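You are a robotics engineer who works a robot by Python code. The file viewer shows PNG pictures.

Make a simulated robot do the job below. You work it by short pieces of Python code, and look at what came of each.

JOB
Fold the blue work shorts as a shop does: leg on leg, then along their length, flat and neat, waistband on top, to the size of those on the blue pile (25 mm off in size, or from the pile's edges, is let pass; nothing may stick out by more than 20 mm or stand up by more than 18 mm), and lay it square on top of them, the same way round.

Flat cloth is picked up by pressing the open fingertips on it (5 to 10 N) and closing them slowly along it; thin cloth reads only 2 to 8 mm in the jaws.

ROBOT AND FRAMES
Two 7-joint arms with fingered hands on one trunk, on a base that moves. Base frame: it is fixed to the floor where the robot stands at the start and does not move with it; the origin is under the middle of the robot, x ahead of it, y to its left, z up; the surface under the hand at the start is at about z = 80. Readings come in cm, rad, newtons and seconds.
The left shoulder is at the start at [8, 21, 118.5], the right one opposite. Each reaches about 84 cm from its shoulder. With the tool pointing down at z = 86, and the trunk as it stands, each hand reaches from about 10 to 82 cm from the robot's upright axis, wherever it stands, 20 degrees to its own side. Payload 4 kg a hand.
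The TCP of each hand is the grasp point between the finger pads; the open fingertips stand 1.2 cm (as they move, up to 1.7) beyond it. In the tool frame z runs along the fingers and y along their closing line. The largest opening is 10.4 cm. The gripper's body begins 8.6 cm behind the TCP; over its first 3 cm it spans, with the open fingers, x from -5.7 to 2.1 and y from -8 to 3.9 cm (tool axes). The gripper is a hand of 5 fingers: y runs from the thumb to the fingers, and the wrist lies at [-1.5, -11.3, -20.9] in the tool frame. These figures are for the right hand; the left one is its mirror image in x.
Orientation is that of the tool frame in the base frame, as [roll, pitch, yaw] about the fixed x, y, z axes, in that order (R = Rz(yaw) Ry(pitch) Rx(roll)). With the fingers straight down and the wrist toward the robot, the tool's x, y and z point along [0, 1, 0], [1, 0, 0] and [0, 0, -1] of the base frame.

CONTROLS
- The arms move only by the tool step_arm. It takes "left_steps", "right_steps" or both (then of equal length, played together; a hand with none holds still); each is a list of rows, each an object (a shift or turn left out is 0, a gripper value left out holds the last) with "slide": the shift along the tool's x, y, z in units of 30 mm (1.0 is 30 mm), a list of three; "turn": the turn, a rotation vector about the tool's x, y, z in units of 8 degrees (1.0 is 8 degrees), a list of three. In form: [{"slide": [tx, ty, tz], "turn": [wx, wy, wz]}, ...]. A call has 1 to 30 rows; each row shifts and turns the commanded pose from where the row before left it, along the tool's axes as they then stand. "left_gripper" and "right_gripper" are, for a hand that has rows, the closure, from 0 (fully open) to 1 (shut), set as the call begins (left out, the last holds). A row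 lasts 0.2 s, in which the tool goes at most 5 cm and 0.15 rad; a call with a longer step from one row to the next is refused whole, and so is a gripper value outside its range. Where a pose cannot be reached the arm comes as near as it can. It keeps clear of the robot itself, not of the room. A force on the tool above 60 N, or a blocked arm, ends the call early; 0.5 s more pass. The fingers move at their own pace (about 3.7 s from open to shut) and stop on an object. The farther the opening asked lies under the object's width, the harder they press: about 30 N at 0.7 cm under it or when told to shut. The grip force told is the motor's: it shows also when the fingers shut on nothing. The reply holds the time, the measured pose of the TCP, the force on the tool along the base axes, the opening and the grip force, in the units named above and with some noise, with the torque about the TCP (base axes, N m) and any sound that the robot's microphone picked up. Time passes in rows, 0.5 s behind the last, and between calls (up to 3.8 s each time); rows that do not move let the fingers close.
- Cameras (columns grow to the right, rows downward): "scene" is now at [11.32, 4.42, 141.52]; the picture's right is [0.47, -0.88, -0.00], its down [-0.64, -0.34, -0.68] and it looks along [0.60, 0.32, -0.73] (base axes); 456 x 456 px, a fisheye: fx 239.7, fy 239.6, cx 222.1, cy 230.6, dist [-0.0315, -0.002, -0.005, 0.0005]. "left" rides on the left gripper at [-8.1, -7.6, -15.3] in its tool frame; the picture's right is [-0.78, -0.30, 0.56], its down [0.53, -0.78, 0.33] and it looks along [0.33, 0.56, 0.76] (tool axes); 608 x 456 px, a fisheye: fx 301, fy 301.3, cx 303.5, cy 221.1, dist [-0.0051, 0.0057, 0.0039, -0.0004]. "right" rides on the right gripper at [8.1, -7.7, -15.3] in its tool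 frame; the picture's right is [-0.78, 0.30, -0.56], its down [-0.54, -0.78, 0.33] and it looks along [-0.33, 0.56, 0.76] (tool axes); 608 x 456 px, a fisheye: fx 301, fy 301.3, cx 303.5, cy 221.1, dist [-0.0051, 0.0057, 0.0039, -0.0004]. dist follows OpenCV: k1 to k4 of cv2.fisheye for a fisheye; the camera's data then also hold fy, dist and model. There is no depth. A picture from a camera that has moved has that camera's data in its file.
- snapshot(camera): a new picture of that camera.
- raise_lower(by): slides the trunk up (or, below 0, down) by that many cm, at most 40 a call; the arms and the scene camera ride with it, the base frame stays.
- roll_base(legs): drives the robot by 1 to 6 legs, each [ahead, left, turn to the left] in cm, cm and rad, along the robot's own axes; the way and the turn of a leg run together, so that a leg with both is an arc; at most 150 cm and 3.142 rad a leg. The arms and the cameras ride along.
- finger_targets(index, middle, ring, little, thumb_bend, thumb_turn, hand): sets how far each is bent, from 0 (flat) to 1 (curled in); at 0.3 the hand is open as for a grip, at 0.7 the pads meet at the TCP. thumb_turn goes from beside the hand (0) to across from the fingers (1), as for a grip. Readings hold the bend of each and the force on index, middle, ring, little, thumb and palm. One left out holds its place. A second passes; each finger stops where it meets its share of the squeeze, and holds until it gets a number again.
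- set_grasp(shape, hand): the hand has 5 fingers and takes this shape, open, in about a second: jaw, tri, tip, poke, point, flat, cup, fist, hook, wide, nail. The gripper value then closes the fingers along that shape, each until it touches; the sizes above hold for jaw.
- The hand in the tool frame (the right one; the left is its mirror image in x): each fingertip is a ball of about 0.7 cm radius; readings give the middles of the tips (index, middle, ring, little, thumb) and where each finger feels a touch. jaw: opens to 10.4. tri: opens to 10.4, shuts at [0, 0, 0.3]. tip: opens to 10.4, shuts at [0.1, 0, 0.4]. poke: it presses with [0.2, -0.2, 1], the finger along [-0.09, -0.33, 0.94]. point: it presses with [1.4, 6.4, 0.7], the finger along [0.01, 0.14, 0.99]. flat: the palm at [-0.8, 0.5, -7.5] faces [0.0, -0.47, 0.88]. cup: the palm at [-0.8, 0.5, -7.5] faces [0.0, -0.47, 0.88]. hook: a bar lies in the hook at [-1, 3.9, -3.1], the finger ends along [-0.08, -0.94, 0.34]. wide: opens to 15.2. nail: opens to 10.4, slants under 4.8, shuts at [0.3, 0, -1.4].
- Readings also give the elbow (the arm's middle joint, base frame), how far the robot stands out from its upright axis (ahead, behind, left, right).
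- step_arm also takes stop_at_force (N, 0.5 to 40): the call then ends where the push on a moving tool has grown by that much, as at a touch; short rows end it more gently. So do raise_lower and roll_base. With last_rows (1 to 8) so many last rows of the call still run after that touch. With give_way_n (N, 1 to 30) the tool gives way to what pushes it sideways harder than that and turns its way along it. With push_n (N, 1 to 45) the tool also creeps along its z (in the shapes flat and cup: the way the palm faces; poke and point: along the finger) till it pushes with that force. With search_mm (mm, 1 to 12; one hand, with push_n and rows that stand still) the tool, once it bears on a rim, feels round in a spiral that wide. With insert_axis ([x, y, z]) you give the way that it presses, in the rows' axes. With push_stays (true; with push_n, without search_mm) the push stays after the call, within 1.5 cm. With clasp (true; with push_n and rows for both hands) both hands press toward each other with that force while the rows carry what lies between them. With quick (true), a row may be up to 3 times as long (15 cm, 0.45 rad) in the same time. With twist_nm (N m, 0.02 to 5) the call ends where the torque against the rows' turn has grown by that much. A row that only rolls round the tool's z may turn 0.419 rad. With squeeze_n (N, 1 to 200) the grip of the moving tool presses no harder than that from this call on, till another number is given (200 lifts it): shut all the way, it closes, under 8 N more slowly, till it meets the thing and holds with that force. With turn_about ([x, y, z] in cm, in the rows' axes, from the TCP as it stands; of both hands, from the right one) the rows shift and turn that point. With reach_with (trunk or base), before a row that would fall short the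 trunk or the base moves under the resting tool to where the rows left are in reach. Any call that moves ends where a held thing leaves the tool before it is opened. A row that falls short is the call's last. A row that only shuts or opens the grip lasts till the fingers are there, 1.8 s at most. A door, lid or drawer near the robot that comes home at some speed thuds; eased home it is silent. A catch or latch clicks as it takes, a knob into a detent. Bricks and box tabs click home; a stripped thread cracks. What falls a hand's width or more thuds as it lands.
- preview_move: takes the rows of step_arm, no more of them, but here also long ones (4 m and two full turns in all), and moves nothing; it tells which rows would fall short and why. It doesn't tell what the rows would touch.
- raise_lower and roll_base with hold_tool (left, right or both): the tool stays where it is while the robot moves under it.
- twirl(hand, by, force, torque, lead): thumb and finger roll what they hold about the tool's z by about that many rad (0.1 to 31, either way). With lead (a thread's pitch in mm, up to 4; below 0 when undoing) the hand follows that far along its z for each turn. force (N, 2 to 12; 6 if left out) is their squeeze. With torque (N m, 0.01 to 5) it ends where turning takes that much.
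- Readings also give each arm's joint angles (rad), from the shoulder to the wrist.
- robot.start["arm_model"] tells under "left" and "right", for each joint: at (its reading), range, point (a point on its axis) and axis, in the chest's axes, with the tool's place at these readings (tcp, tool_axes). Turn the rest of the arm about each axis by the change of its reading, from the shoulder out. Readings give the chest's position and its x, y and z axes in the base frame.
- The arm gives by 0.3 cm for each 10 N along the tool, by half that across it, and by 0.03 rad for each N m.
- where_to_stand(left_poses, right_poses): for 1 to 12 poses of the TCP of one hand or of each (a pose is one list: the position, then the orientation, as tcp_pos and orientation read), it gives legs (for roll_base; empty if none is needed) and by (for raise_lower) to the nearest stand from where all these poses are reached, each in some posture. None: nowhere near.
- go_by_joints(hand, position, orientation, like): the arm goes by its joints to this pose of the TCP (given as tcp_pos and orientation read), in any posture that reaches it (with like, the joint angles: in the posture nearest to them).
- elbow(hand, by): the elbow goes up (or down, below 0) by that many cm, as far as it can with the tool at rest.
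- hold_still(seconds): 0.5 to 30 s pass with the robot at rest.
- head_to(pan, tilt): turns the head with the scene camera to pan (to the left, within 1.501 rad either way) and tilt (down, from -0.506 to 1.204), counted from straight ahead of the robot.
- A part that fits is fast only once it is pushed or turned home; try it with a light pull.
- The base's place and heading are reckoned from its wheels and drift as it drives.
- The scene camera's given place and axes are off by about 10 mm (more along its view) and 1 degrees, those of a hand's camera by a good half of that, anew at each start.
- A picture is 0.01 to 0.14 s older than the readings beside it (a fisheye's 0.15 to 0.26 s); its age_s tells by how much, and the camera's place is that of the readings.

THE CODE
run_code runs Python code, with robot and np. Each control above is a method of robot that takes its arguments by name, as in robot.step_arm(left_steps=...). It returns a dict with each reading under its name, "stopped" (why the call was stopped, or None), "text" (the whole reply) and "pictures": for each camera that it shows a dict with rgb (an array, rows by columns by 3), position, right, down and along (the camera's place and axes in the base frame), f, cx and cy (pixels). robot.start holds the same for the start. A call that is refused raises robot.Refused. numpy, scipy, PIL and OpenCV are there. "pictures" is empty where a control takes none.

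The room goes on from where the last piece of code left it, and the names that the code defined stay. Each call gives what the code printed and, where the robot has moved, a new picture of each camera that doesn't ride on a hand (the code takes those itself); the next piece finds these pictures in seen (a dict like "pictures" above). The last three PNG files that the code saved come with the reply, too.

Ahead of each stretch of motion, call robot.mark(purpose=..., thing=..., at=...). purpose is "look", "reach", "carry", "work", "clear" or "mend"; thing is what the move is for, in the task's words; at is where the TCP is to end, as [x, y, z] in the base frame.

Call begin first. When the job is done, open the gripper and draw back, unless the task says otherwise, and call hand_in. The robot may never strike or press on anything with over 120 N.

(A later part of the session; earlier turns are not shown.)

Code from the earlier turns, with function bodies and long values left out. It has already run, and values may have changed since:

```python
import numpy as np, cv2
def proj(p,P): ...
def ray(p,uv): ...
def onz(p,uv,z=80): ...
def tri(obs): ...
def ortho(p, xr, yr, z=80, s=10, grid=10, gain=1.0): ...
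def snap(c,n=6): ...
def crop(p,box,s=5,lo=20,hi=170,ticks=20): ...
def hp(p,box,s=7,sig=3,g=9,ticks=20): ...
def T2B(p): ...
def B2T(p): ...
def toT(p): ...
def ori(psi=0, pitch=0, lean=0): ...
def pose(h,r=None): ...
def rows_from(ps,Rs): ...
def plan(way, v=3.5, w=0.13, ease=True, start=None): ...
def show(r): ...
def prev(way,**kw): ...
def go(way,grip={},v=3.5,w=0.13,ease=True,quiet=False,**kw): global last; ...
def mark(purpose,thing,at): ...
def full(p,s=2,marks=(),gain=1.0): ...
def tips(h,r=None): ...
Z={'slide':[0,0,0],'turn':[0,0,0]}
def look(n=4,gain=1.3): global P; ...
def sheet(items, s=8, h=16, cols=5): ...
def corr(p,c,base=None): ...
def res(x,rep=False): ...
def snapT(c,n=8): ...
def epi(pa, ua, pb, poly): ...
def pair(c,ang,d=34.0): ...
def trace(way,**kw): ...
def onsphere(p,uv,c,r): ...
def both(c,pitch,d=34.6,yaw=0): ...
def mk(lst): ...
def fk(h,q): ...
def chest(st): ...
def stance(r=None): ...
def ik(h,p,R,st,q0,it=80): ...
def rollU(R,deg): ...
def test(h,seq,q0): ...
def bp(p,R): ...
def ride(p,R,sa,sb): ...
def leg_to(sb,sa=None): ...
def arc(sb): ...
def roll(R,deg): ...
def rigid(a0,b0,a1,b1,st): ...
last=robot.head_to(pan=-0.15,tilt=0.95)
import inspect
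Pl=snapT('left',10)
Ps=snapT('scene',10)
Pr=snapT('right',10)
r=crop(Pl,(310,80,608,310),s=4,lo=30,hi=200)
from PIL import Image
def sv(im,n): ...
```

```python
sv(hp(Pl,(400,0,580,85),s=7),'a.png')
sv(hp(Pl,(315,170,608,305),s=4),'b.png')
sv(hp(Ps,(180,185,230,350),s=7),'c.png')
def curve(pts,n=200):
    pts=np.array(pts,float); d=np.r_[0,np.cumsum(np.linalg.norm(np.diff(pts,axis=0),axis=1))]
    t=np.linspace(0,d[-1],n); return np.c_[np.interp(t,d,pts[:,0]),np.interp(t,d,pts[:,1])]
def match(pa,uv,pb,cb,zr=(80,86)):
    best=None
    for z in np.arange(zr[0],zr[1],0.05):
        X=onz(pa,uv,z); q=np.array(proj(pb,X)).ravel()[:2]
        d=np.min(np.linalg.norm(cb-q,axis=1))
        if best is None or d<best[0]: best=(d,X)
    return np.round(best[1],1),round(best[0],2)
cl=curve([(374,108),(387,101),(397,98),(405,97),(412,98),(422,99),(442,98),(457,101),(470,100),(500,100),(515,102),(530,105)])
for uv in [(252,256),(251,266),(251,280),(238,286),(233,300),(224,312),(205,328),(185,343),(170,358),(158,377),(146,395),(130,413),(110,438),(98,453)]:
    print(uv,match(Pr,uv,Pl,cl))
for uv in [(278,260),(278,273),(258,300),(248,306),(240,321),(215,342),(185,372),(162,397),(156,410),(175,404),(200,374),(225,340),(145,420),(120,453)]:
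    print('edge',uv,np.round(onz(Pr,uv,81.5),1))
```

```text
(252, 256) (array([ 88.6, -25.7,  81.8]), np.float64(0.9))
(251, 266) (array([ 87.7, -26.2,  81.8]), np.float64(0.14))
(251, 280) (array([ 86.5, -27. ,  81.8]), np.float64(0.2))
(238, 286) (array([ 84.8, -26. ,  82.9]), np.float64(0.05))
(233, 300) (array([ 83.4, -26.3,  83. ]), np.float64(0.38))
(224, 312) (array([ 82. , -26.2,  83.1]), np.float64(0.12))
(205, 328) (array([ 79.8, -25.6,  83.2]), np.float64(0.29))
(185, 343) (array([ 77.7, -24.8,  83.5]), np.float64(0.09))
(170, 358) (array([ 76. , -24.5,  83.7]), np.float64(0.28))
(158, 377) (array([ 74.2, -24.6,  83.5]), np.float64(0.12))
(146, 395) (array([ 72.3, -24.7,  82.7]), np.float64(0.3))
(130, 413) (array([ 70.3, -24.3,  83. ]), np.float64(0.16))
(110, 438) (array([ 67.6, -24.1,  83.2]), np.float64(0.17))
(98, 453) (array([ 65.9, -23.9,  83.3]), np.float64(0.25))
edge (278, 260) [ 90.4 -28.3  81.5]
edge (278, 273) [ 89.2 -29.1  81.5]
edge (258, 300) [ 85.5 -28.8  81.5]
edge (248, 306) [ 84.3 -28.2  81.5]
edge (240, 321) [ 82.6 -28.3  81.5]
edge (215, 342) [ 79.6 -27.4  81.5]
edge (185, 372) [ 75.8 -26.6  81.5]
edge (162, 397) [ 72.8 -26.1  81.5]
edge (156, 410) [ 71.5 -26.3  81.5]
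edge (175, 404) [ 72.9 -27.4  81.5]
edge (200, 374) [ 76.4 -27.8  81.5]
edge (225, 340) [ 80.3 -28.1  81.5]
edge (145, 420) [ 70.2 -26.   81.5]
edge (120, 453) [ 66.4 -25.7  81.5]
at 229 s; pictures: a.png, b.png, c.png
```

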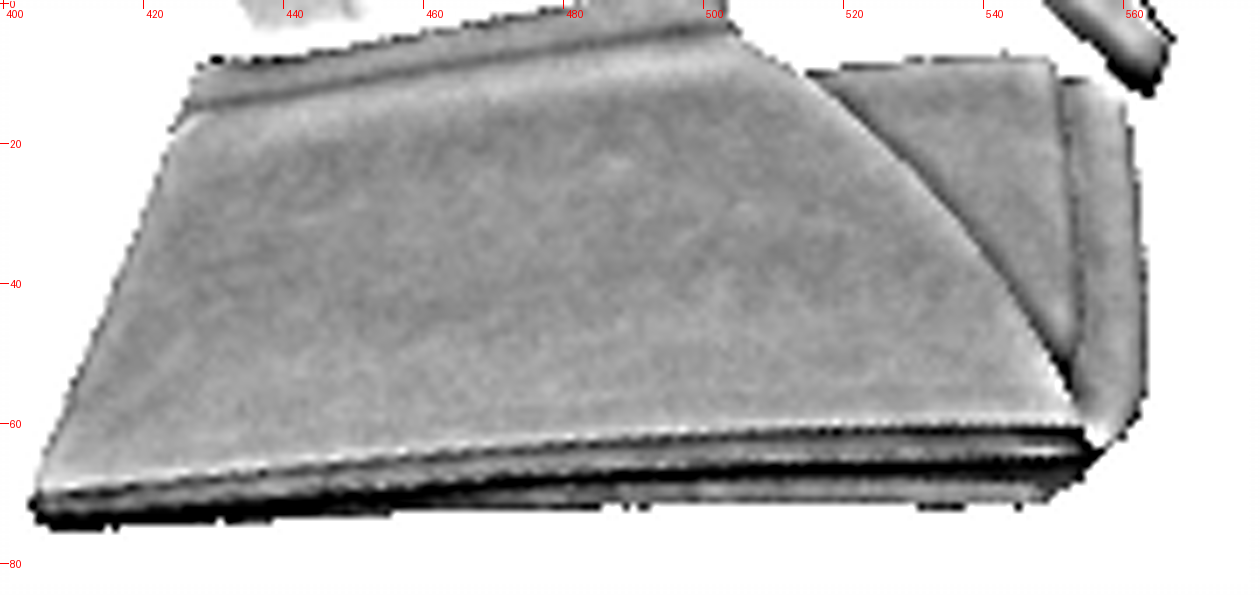

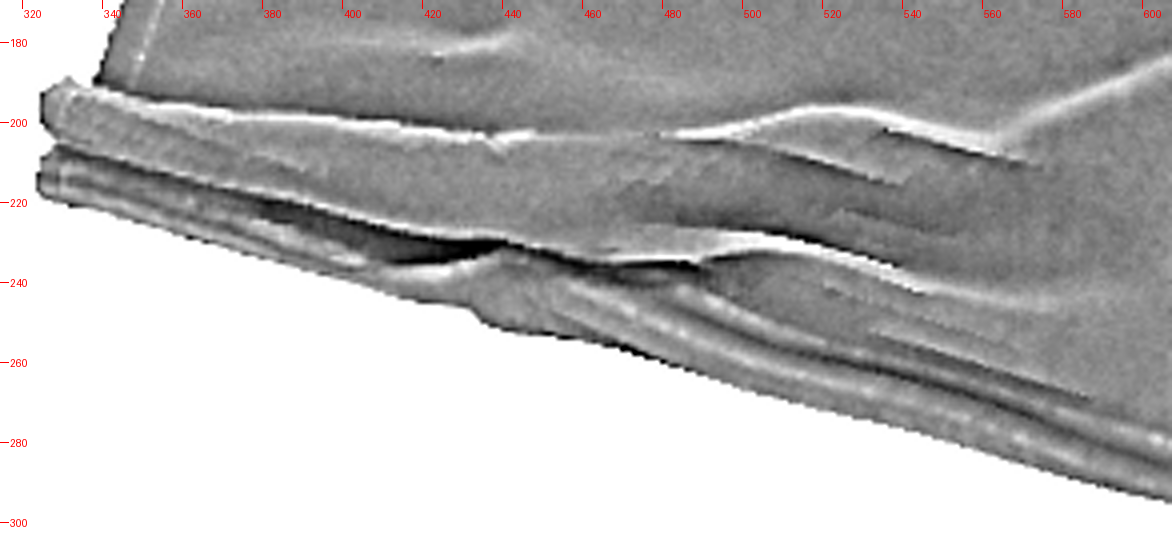

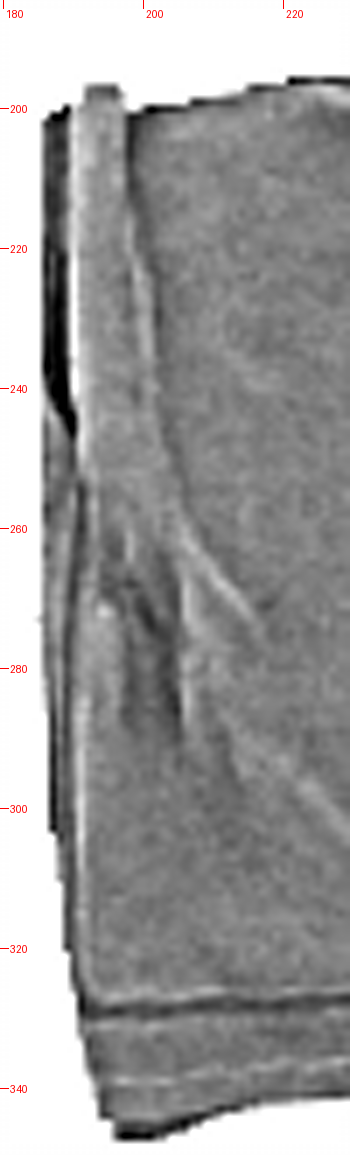

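```python
print(tri([(Pl,(371,98)),(Pr,(278,260))]), tri([(Pl,(383,93)),(Pr,(278,273))]))
RL=ori(-80); RR=ori(72)
way={'left':[((70.5,-14,92),ori(-68,4)),((70,-24.2,87),RL),((70,-24.2,82.5),RL)],
     'right':[((86,-27.5,91),ori(50)),((87.2,-26.9,87),RR),((87.2,-26.9,82.4),RR)]}
r=prev(way)
print(r if isinstance(r,str) else (r['text'] if r else r))
print(last.keys())
```

```text
(array([ 89.76135774, -28.09528562,  82.34427343]), [array([-0.6,  0.1]), array([-0.3,  1.1])]) (array([ 87.95529279, -28.9074408 ,  82.49753692]), [array([-3.6,  0.4]), array([-2. ,  6.6])])
13 rows: every row is in reach
left fingertips at the last pose, as now bent (base frame): [[75.1, 0.9, 82.1], [76.6, 1.7, 82.1], [77.9, 2.5, 82.4], [79.4, 3.2, 83.7], [72.4, 6.3, 82.2]]
right fingertips at the last pose, as now bent (base frame): [[90.1, 10.7, 82.0], [91.8, 10.7, 82.0], [93.4, 11.0, 82.4], [95.0, 11.3, 83.6], [91.1, 4.6, 82.1]]
None
dict_keys(['stopped', 'text', 'clock', 'left_tcp_pos', 'left_orientation', 'left_wrist_force', 'left_ft_torque', 'left_grip_width', 'left_gripper_force', 'left_shape', 'left_bend', 'left_finger forces', 'left_fingertips', 'left_joint angles', 'left_elbow', 'right_tcp_pos', 'right_orientation', 'right_wrist_force', 'right_ft_torque', 'right_grip_width', 'right_gripper_force', 'right_shape', 'right_bend', 'right_finger forces', 'right_fingertips', 'right_joint angles', 'right_elbow', 'trunk travel left (down, up)', 'robot x, y, heading', 'stands out', 'chest position', 'chest axes', 'head pan, tilt', 'pictures'])
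at 229 s; pictures: scene
```

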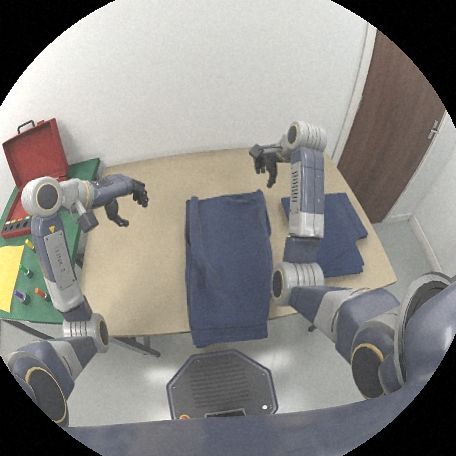

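```python
mark('reach','side seam of the upper leg of the blue work shorts',(70,-24.2,82.5))
way={'left':[((70.5,-14,92),ori(-68,4)),((70,-24.2,86.5),RL)],
     'right':[((86,-27.5,91),ori(50)),((87.2,-26.9,86.5),RR)]}
r=go(way)
print(tips('left'),tips('right'))
look(4)
```

```text
left T [ 70.01 -24.25  86.57] y [ 0.18 -0.98 -0.  ] z [-0.  0. -1.] F [ 1.1 -1.9 -0.9] w 4.58 gf 0.0 ff [0.1, 0.1, 0.0, 0.0, 0.0, 0.0] elb [52. 10. 98.]
right T [ 87.1  -26.97  86.44] y [ 0.31  0.95 -0.  ] z [-0.  0. -1.] F [ 0.4 -1.7  0.5] w 4.48 gf 0.1 ff [0.1, 0.0, 0.1, 0.1, 0.0, 0.1] elb [ 56. -30. 102.]
t 232.5 stopped None chest [ 23.4  -4.1 118.3]
["left joints allow a turn about the tool's z of: [0.873, -0.349]", "right joints allow a turn about the tool's z of: [1.571, -0.175]"]
[[ 70.004557   -27.29141223  86.14878207]
 [ 71.62688435 -27.10444152  86.19874133]
 [ 73.24156087 -26.81735314  86.46874131]
 [ 74.78128418 -26.73700899  87.7786638 ]
 [ 69.45813914 -21.19288184  86.20126688]] [[ 87.45964551 -23.89195034  85.98120539]
 [ 89.11449102 -24.49495894  86.04418928]
 [ 90.6106322  -24.8146407   86.41804105]
 [ 92.20179841 -25.14393299  87.62151797]
 [ 86.13570803 -29.95004265  86.09123781]]
at 233 s; pictures: scene, a.png, b.png, c.png
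```

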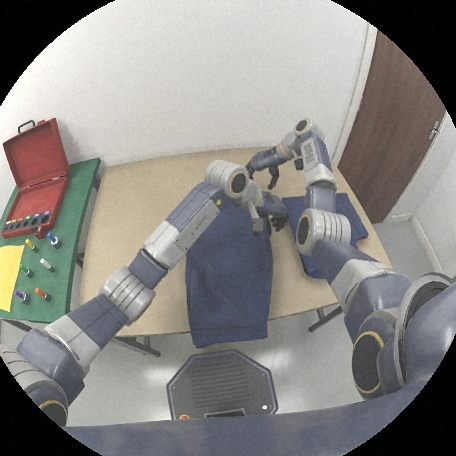

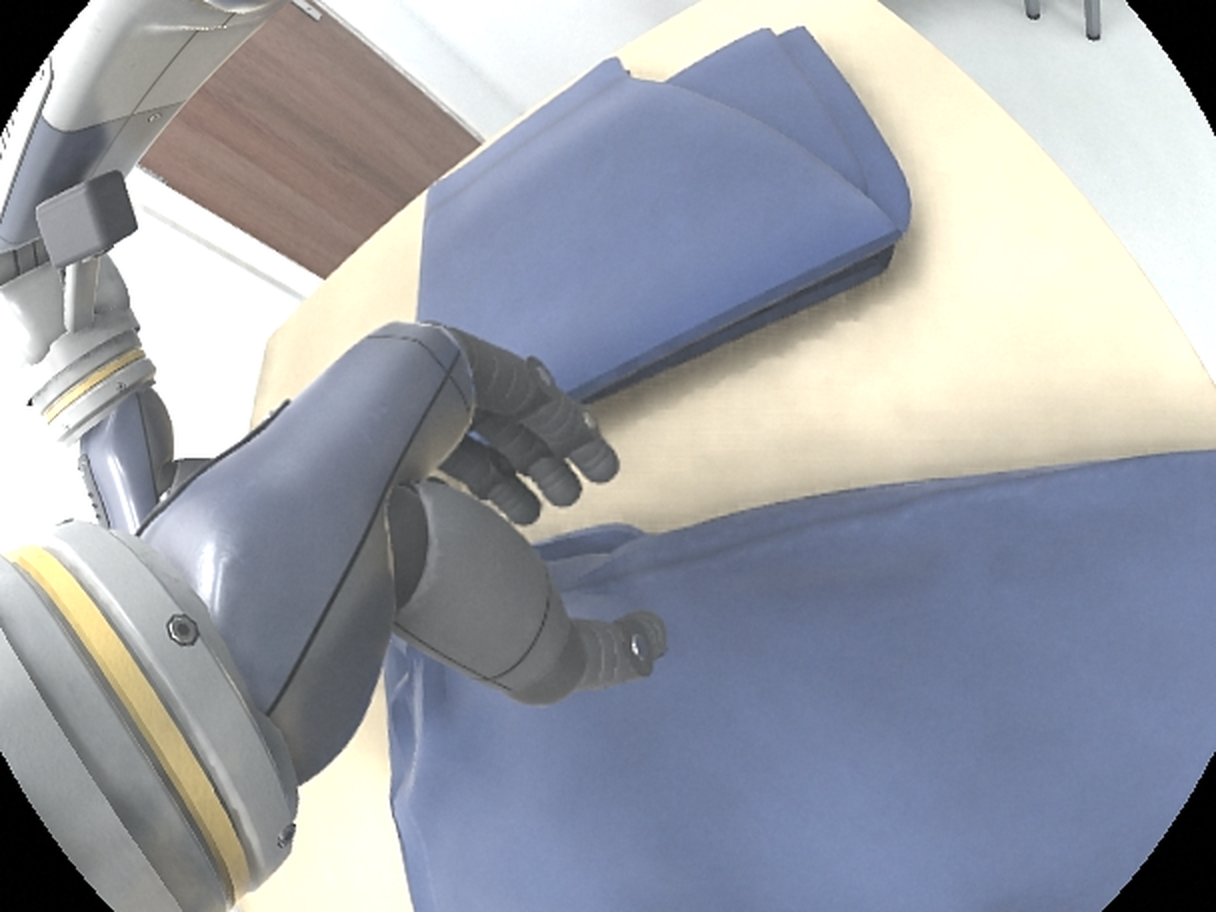

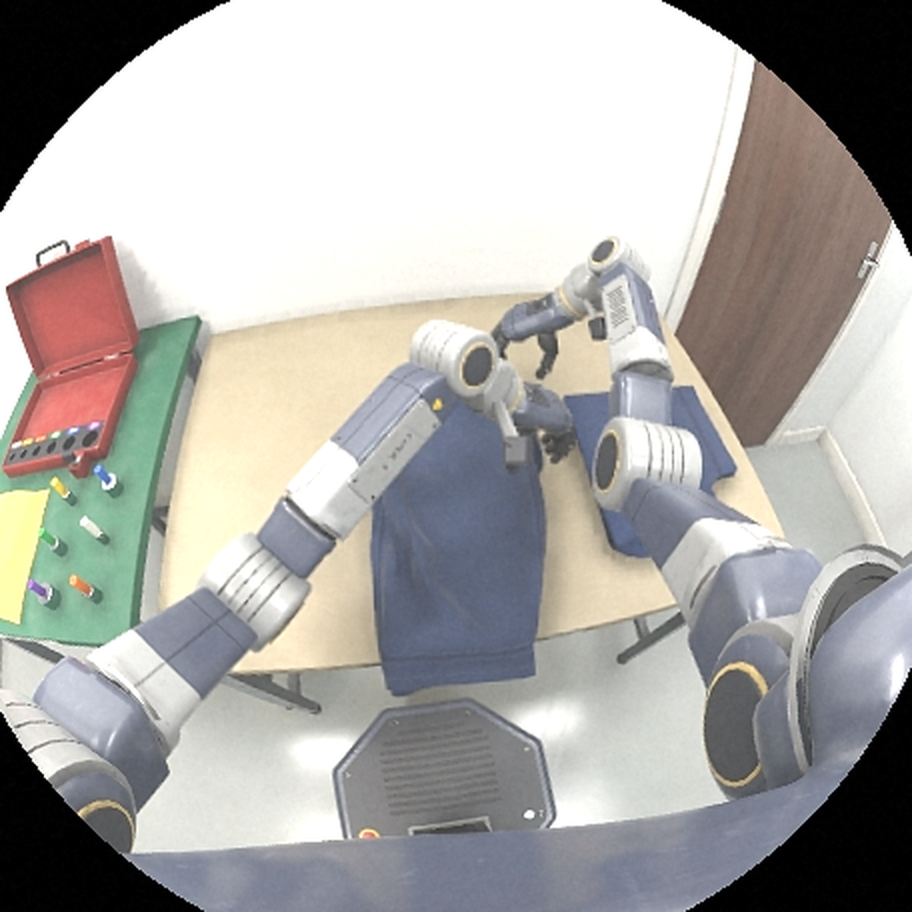

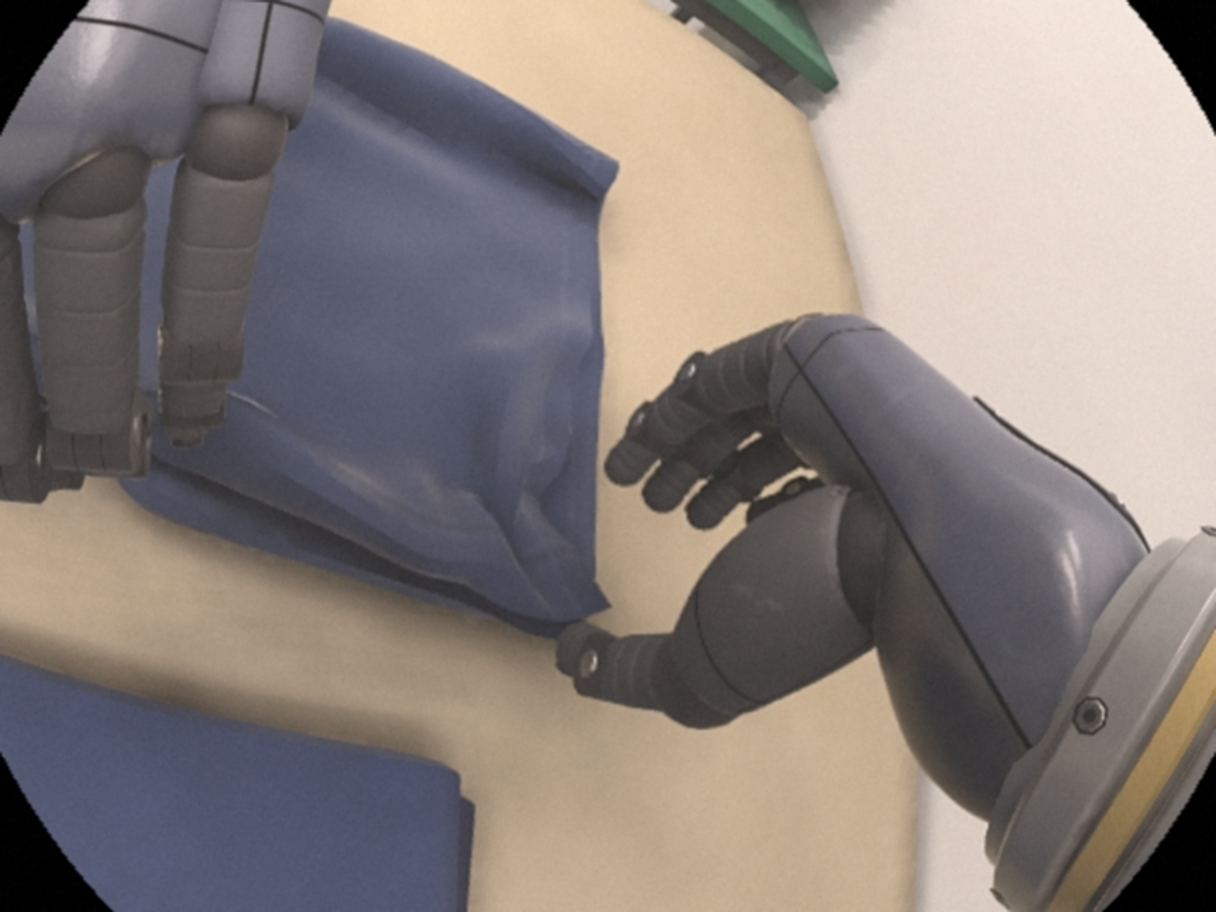

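```python
Pl2=snapT('left',10); Pr2=snapT('right',10); Ps2=snapT('scene',10)
sv(crop(Pr2,(150,150,330,340),s=6,lo=35,hi=110),'a.png')
sv(crop(Pl2,(200,0,470,220),s=4,lo=30,hi=200),'b.png')
sv(ortho(Pl2,(48,92),(-68,-18),z=83,s=18,grid=5,gain=1.2),'c.png')
for X in [(87.2,-26.9,82.4),(87.7,-26.2,81.8),(84.8,-26,82.9),(89.76,-28.1,82.3)]:
    print(X,np.round(proj(Pr2,np.array(X)),1))
```

```text
(87.2, -26.9, 82.4) [274.5 287.2]
(87.7, -26.2, 81.8) [277.  280.5]
(84.8, -26, 82.9) [248.2 267.5]
(89.76, -28.1, 82.3) [302.5 307.8]
at 233 s; pictures: a.png, b.png, c.png
```

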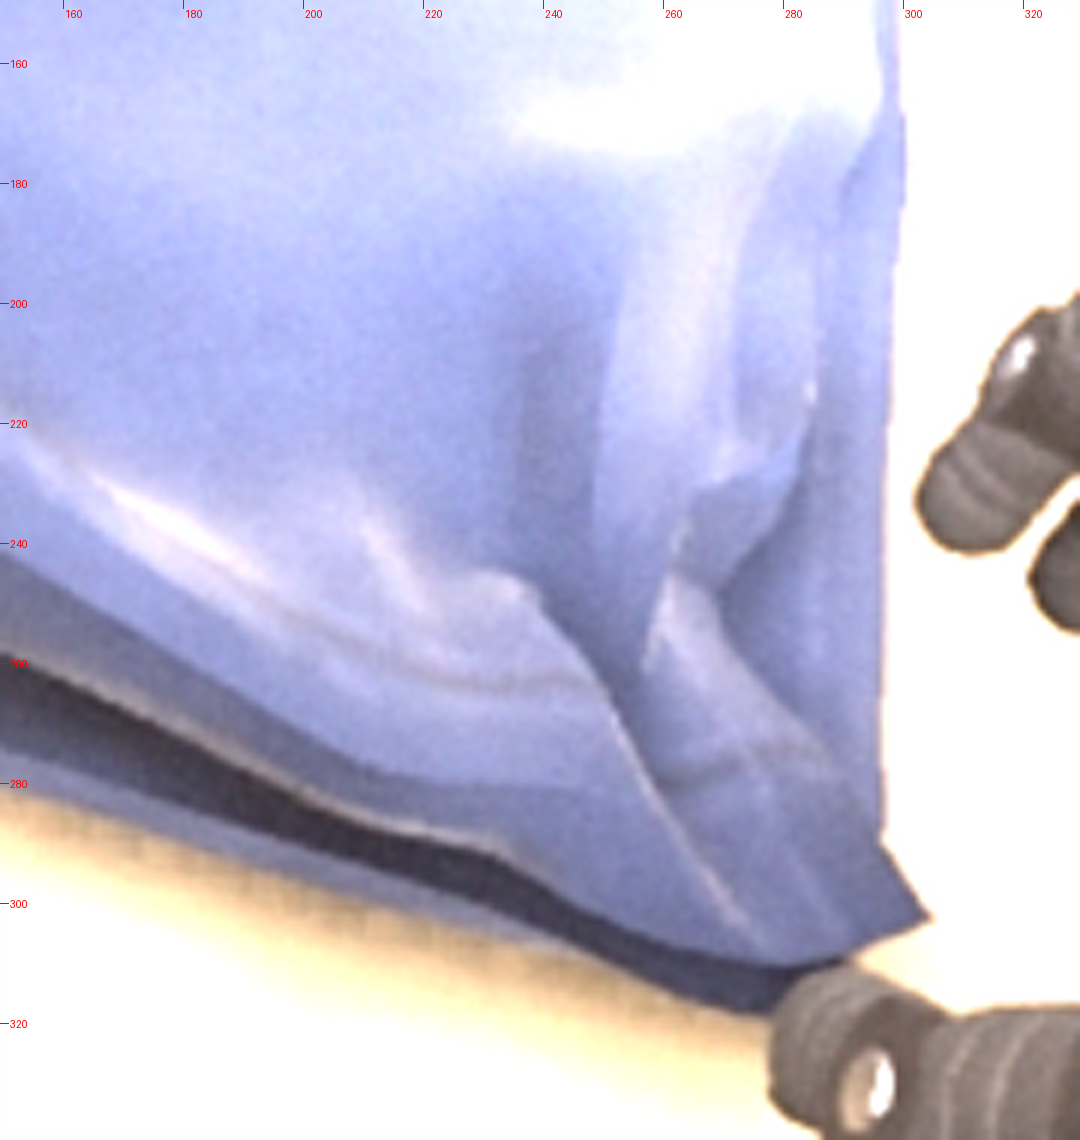

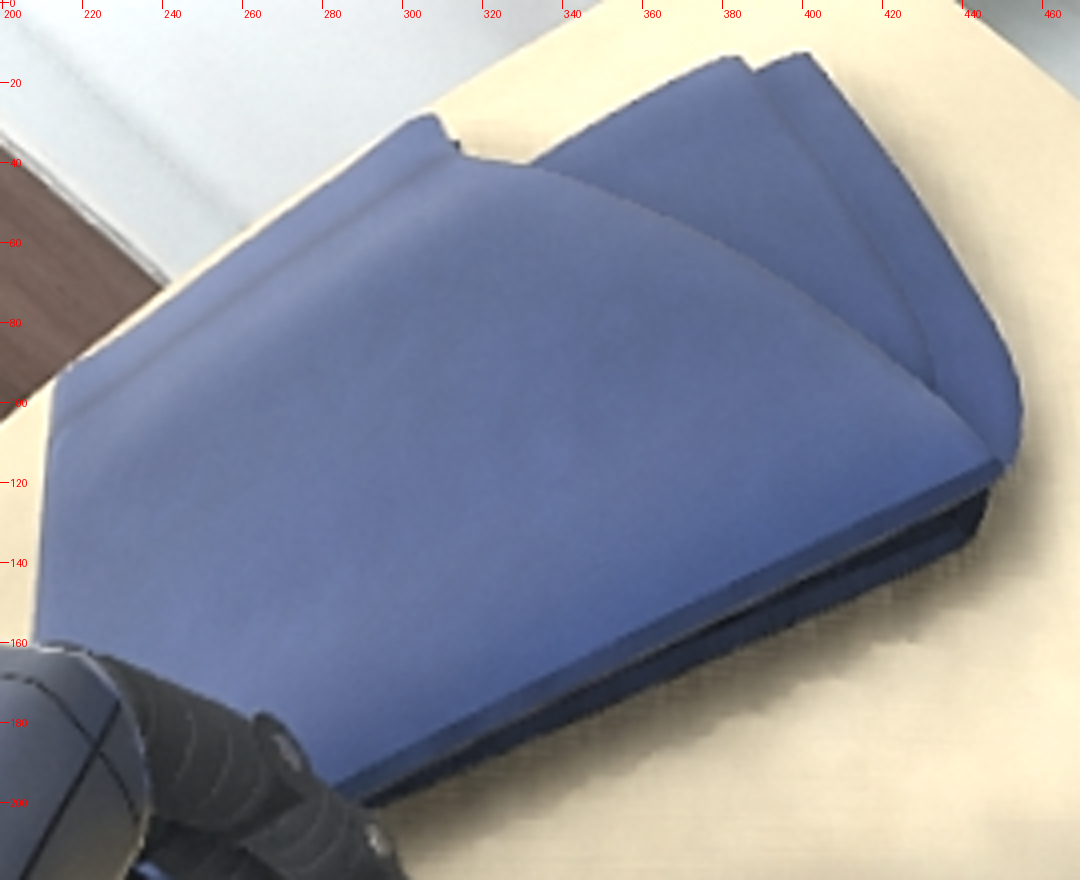

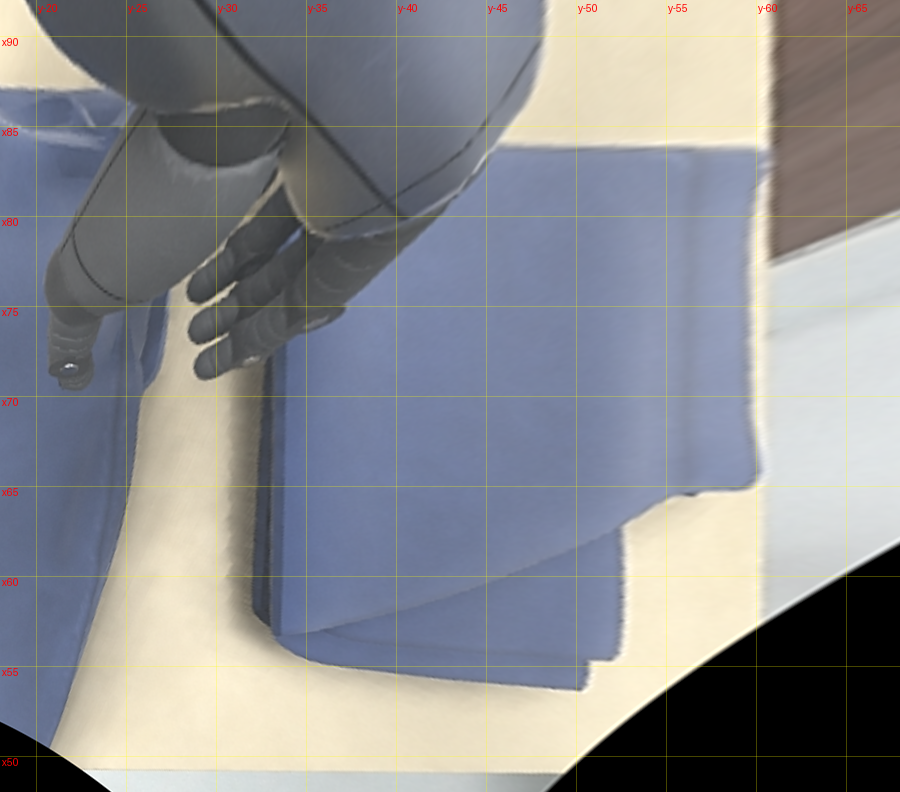

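```python
way={'left':[((70,-24.2,82.5),RL)],'right':[((87.9,-27.0,82.3),RR)]}
r=go(way,v=2.0)
mark('work','side seam of the upper leg of the blue work shorts',(70,-27,82.8))
r=robot.step_arm(left_steps=[Z]*7,right_steps=[Z]*7,left_gripper=1.0,right_gripper=1.0); last=r; show(r)
way={'left':[((70,-24.8,83.8),RL)],'right':[((88.3,-27.6,83.6),RR)]}
r=go(way,v=1.0)
look(4)
```

```text
left T [ 70.01 -24.23  82.44] y [ 0.18 -0.98 -0.  ] z [-0.  0. -1.] F [ 0.7 -0.1 -2. ] w 4.58 gf 0.1 ff [0.1, 0.0, 0.1, 0.1, 0.1, 0.0] elb [51. 10. 97.]
right T [ 87.95 -27.02  82.36] y [0.31 0.95 0.  ] z [ 0.  0. -1.] F [-0.7  1.2  1.5] w 4.48 gf 0.1 ff [0.0, 0.0, 0.0, 0.0, 0.1, 0.1] elb [ 56. -30. 103.]
t 233.6 stopped None chest [ 23.4  -4.1 118.3]
["left joints allow a turn about the tool's z of: [0.873, -0.349]", "right joints allow a turn about the tool's z of: [1.571, -0.175]"]
left T [ 70.01 -24.23  82.48] y [ 0.18 -0.98 -0.  ] z [-0.  0. -1.] F [ 0.8 -0.3 -1.7] w 0.0 gf 30.0 ff [0.0, 0.0, 0.1, 0.0, 0.0, 0.1] elb [51. 10. 97.]
right T [ 87.93 -26.96  82.34] y [0.31 0.95 0.  ] z [ 0.  0. -1.] F [-1.2  1.7  1.7] w 0.0 gf 30.5 ff [0.1, 0.1, 0.0, 0.0, 0.0, 0.0] elb [ 56. -30. 103.]
t 237.1 stopped None chest [ 23.4  -4.1 118.3]
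["left joints allow a turn about the tool's z of: [0.873, -0.349]", "right joints allow a turn about the tool's z of: [1.571, -0.175]"]
left T [ 70.   -24.82  83.83] y [ 0.18 -0.98 -0.  ] z [-0.  0. -1.] F [ 1.8  0.1 -1.9] w 0.0 gf 29.8 ff [0.0, 0.1, 0.0, 0.0, 0.1, 0.0] elb [51. 10. 97.]
right T [ 88.31 -27.6   83.55] y [0.31 0.95 0.  ] z [ 0.  0. -1.] F [-2.4  2.6  0.6] w 0.0 gf 29.8 ff [0.0, 0.1, 0.1, 0.1, 0.0, 0.1] elb [ 57. -30. 104.]
t 238.1 stopped None chest [ 23.4  -4.1 118.3]
["left joints allow a turn about the tool's z of: [0.873, -0.349]", "right joints allow a turn about the tool's z of: [1.571, 0.0]"]
at 238 s; pictures: scene, a.png, b.png, c.png
```

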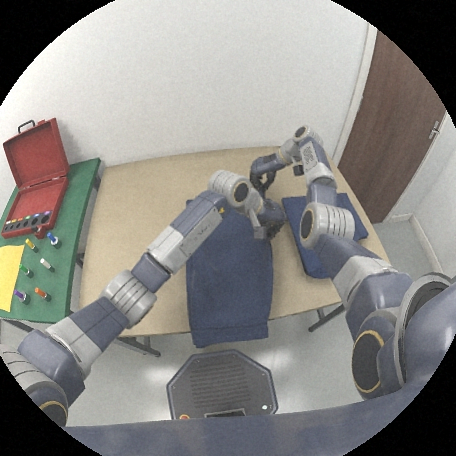

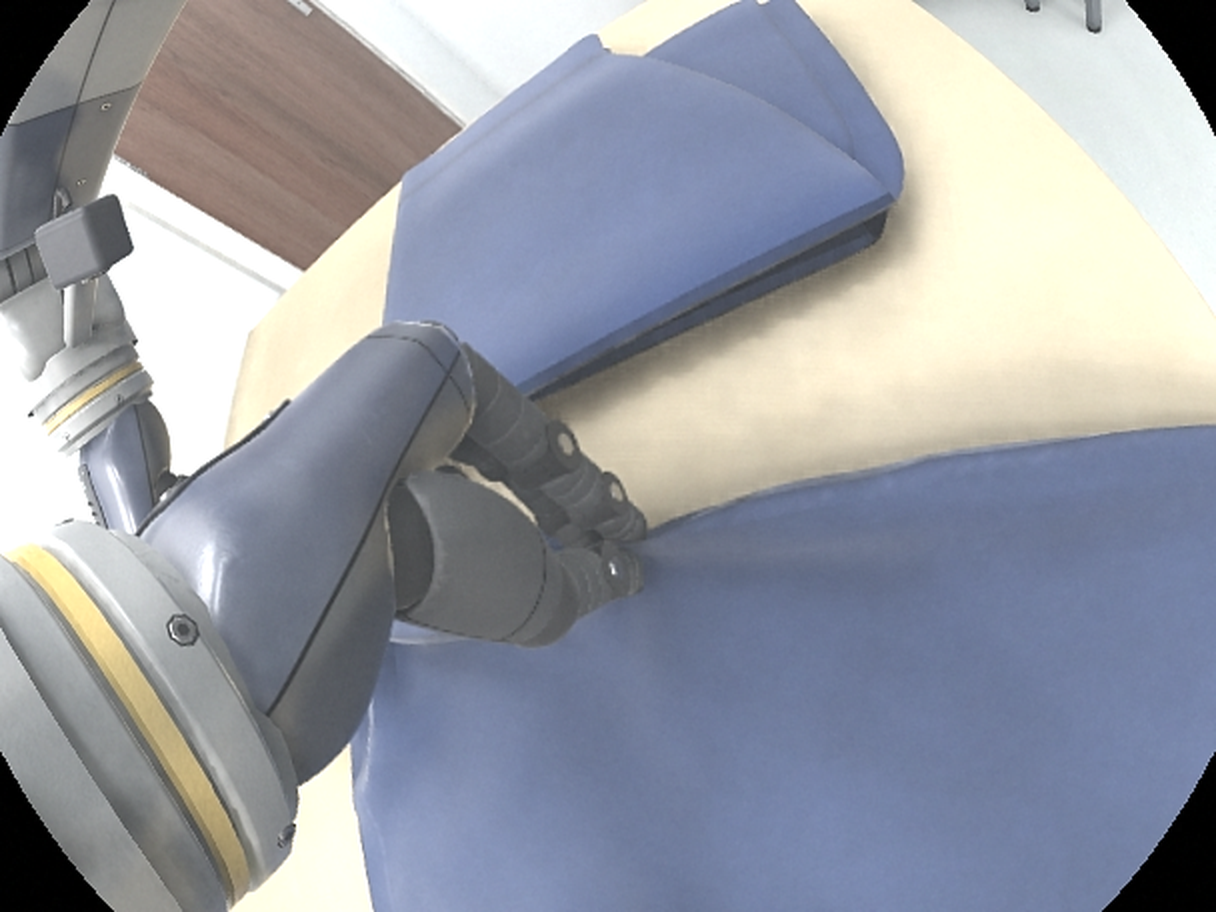

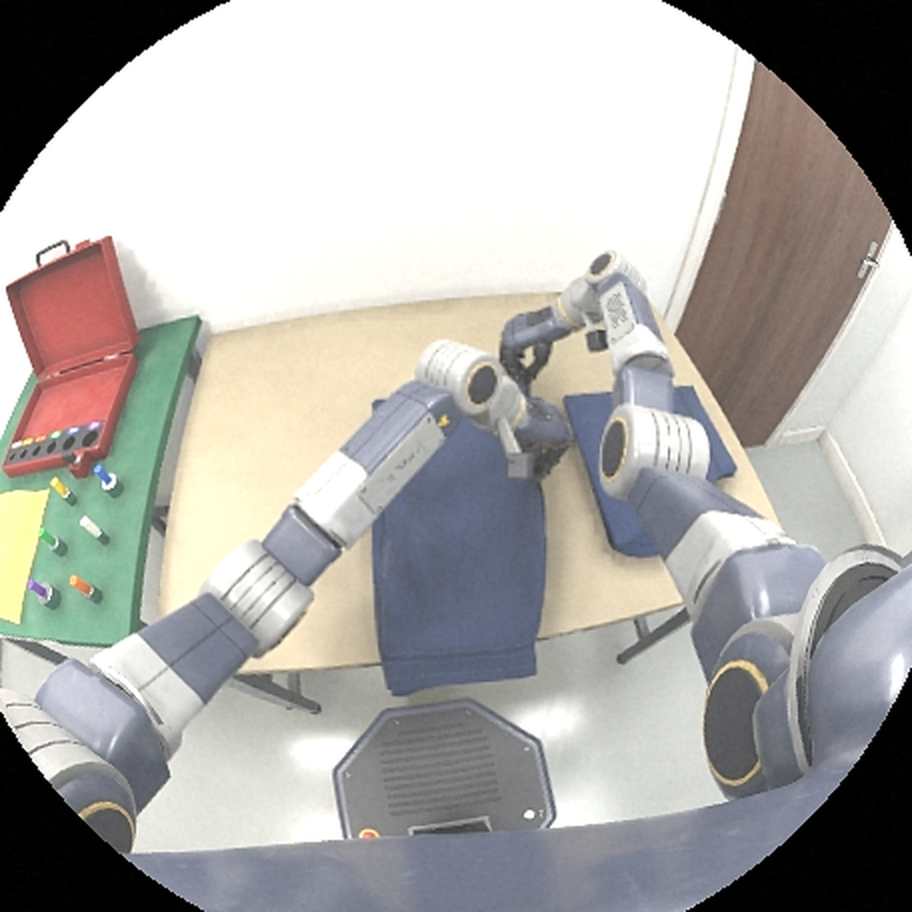

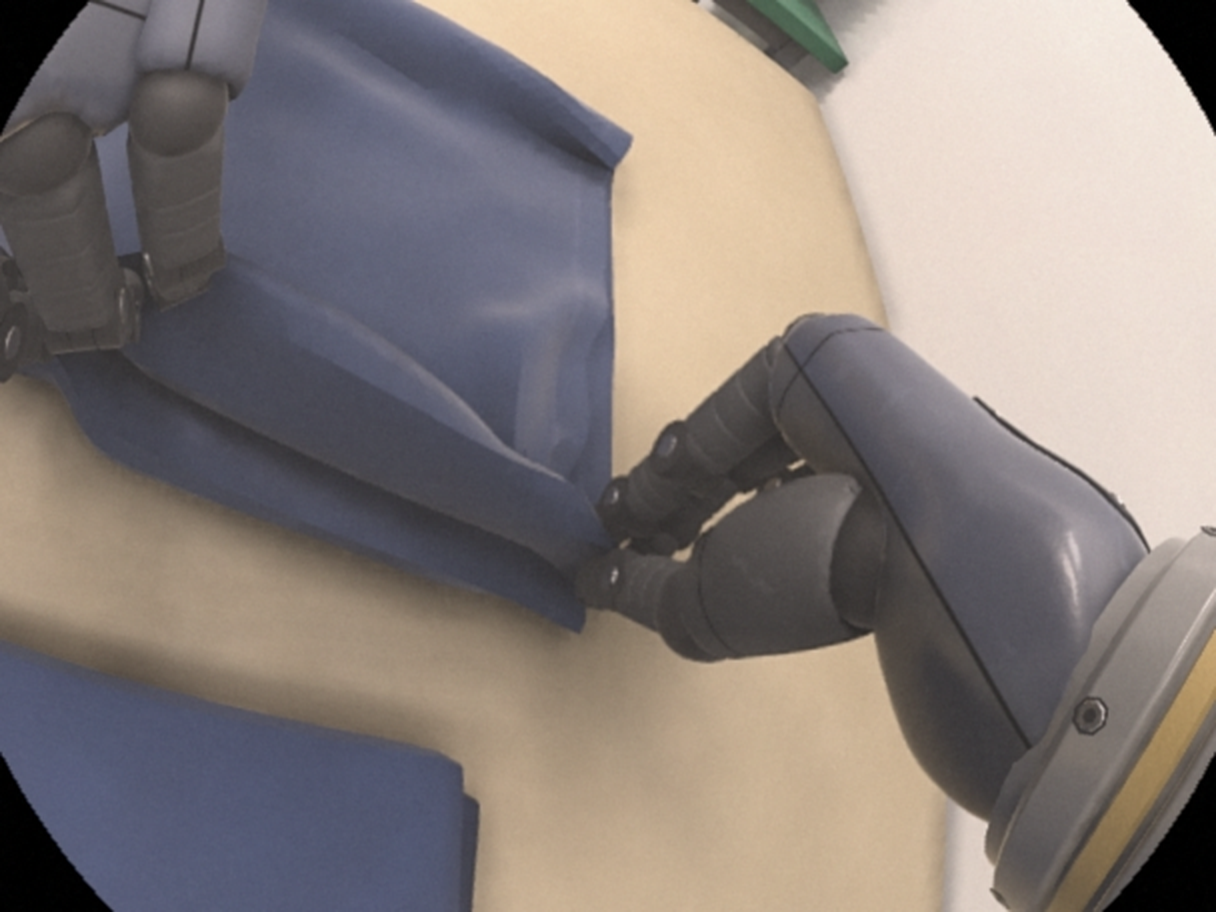

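```python
way={'left':[((70,-27.3,83.3),RL)],'right':[((89.5,-30.8,83.2),RR)]}
r=go(way,v=0.8)
look(4)
```

```text
left T [ 70.2  -27.28  83.32] y [ 0.17 -0.98  0.  ] z [ 0.01 -0.   -1.  ] F [ 6.2 -1.8 -0.5] w 0.0 gf 30.0 ff [0.0, 0.0, 0.0, 0.0, 0.0, 0.0] elb [52.  8. 98.]
right T [ 89.14 -30.33  83.2 ] y [0.31 0.95 0.  ] z [-0.  0. -1.] F [-7.7  3.   0.5] w 0.0 gf 30.1 ff [0.0, 0.1, 0.0, 0.0, 0.0, 0.0] elb [ 58. -33. 108.]
t 239.4 stopped None chest [ 23.4  -4.1 118.3]
['right hand out of reach, approached as far as the arm can: row 5 (row 5: joint 4 at its end (1 is at the shoulder); short by 0.5 cm and 0.0 rad)', "left joints allow a turn about the tool's z of: [0.698, -0.349]", "right joints allow a turn about the tool's z of: [1.571, 0.0]"]
at 239 s; pictures: scene, a.png, b.png, c.png
```

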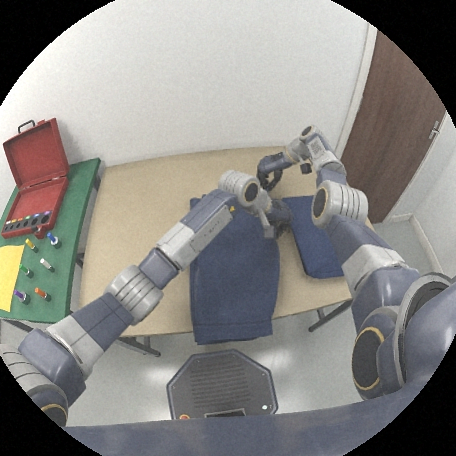

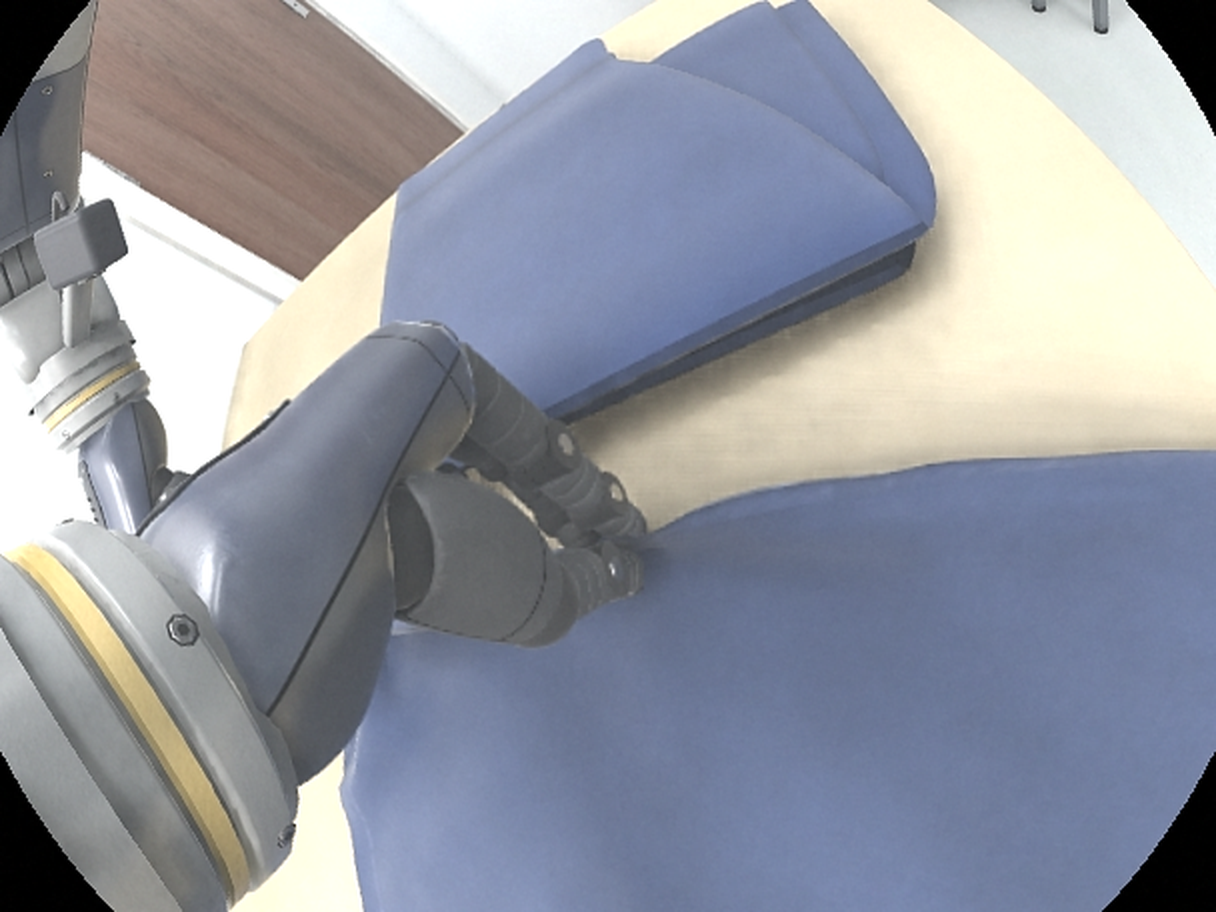

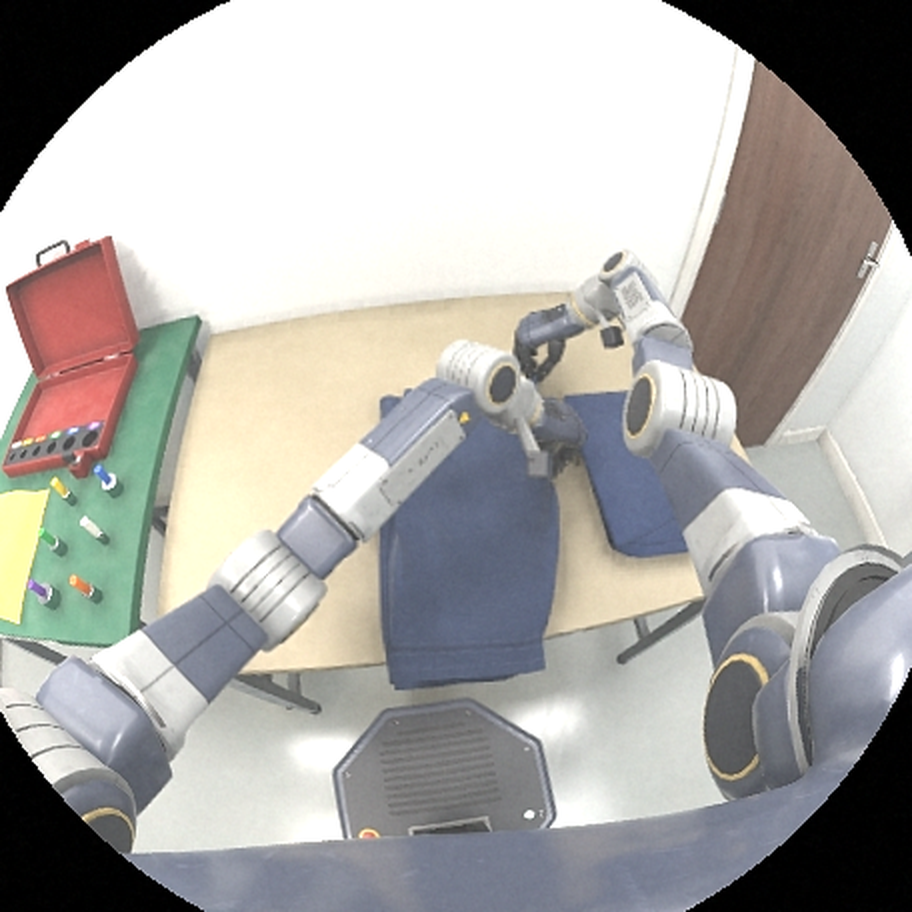

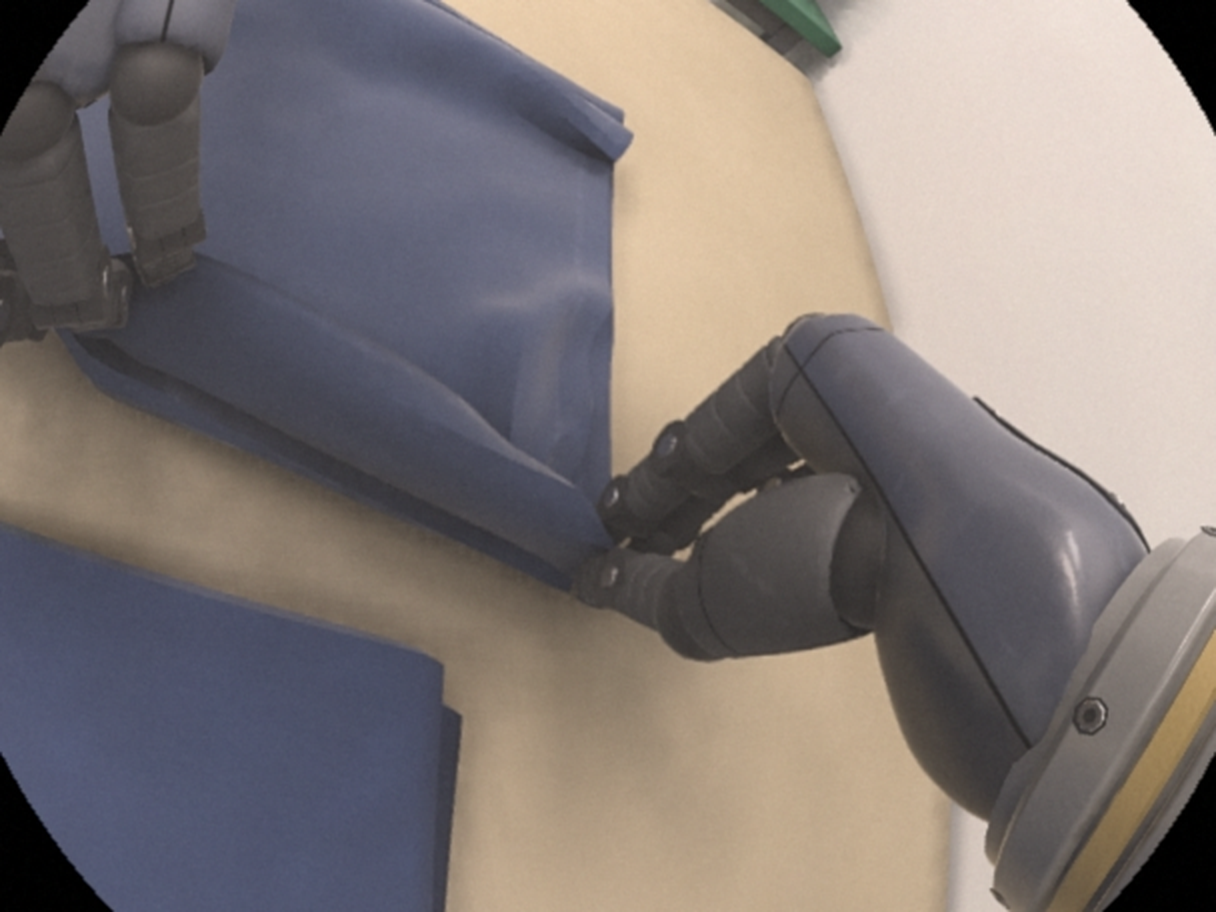

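```python
mark('clear','side seam of the upper leg of the blue work shorts',(71,-26,88))
r=robot.step_arm(left_steps=[Z]*3,left_gripper=0.66); last=r
mark('reach','inner edge of the upper leg of the blue work shorts',(85,-8,88))
RL2=ori(-78)
r=go({'left':[((70.3,-26.8,87.5),RL),((76,-16,90),RL),((85,-8,88.5),RL2)]},grip={'left':0.52})
look(4)
```

```text
left T [84.9  -8.09 88.39] y [ 0.2  -0.98  0.  ] z [-0. -0. -1.] F [-0.7 -0.7 -1.6] w 4.76 gf 0.0 ff [0.1, 0.0, 0.1, 0.0, 0.0, 0.1] elb [ 57.  15. 103.]
right T [ 89.41 -30.45  83.28] y [0.31 0.95 0.  ] z [ 0.  0. -1.] F [-2.2  1.2  0.4] w 0.0 gf 29.9 ff [0.0, 0.0, 0.1, 0.1, 0.0, 0.0] elb [ 58. -33. 108.]
t 243.7 stopped None chest [ 23.5  -4.1 118.3]
["left joints allow a turn about the tool's z of: [0.349, -0.698]"]
at 244 s; pictures: scene, a.png, b.png, c.png
```

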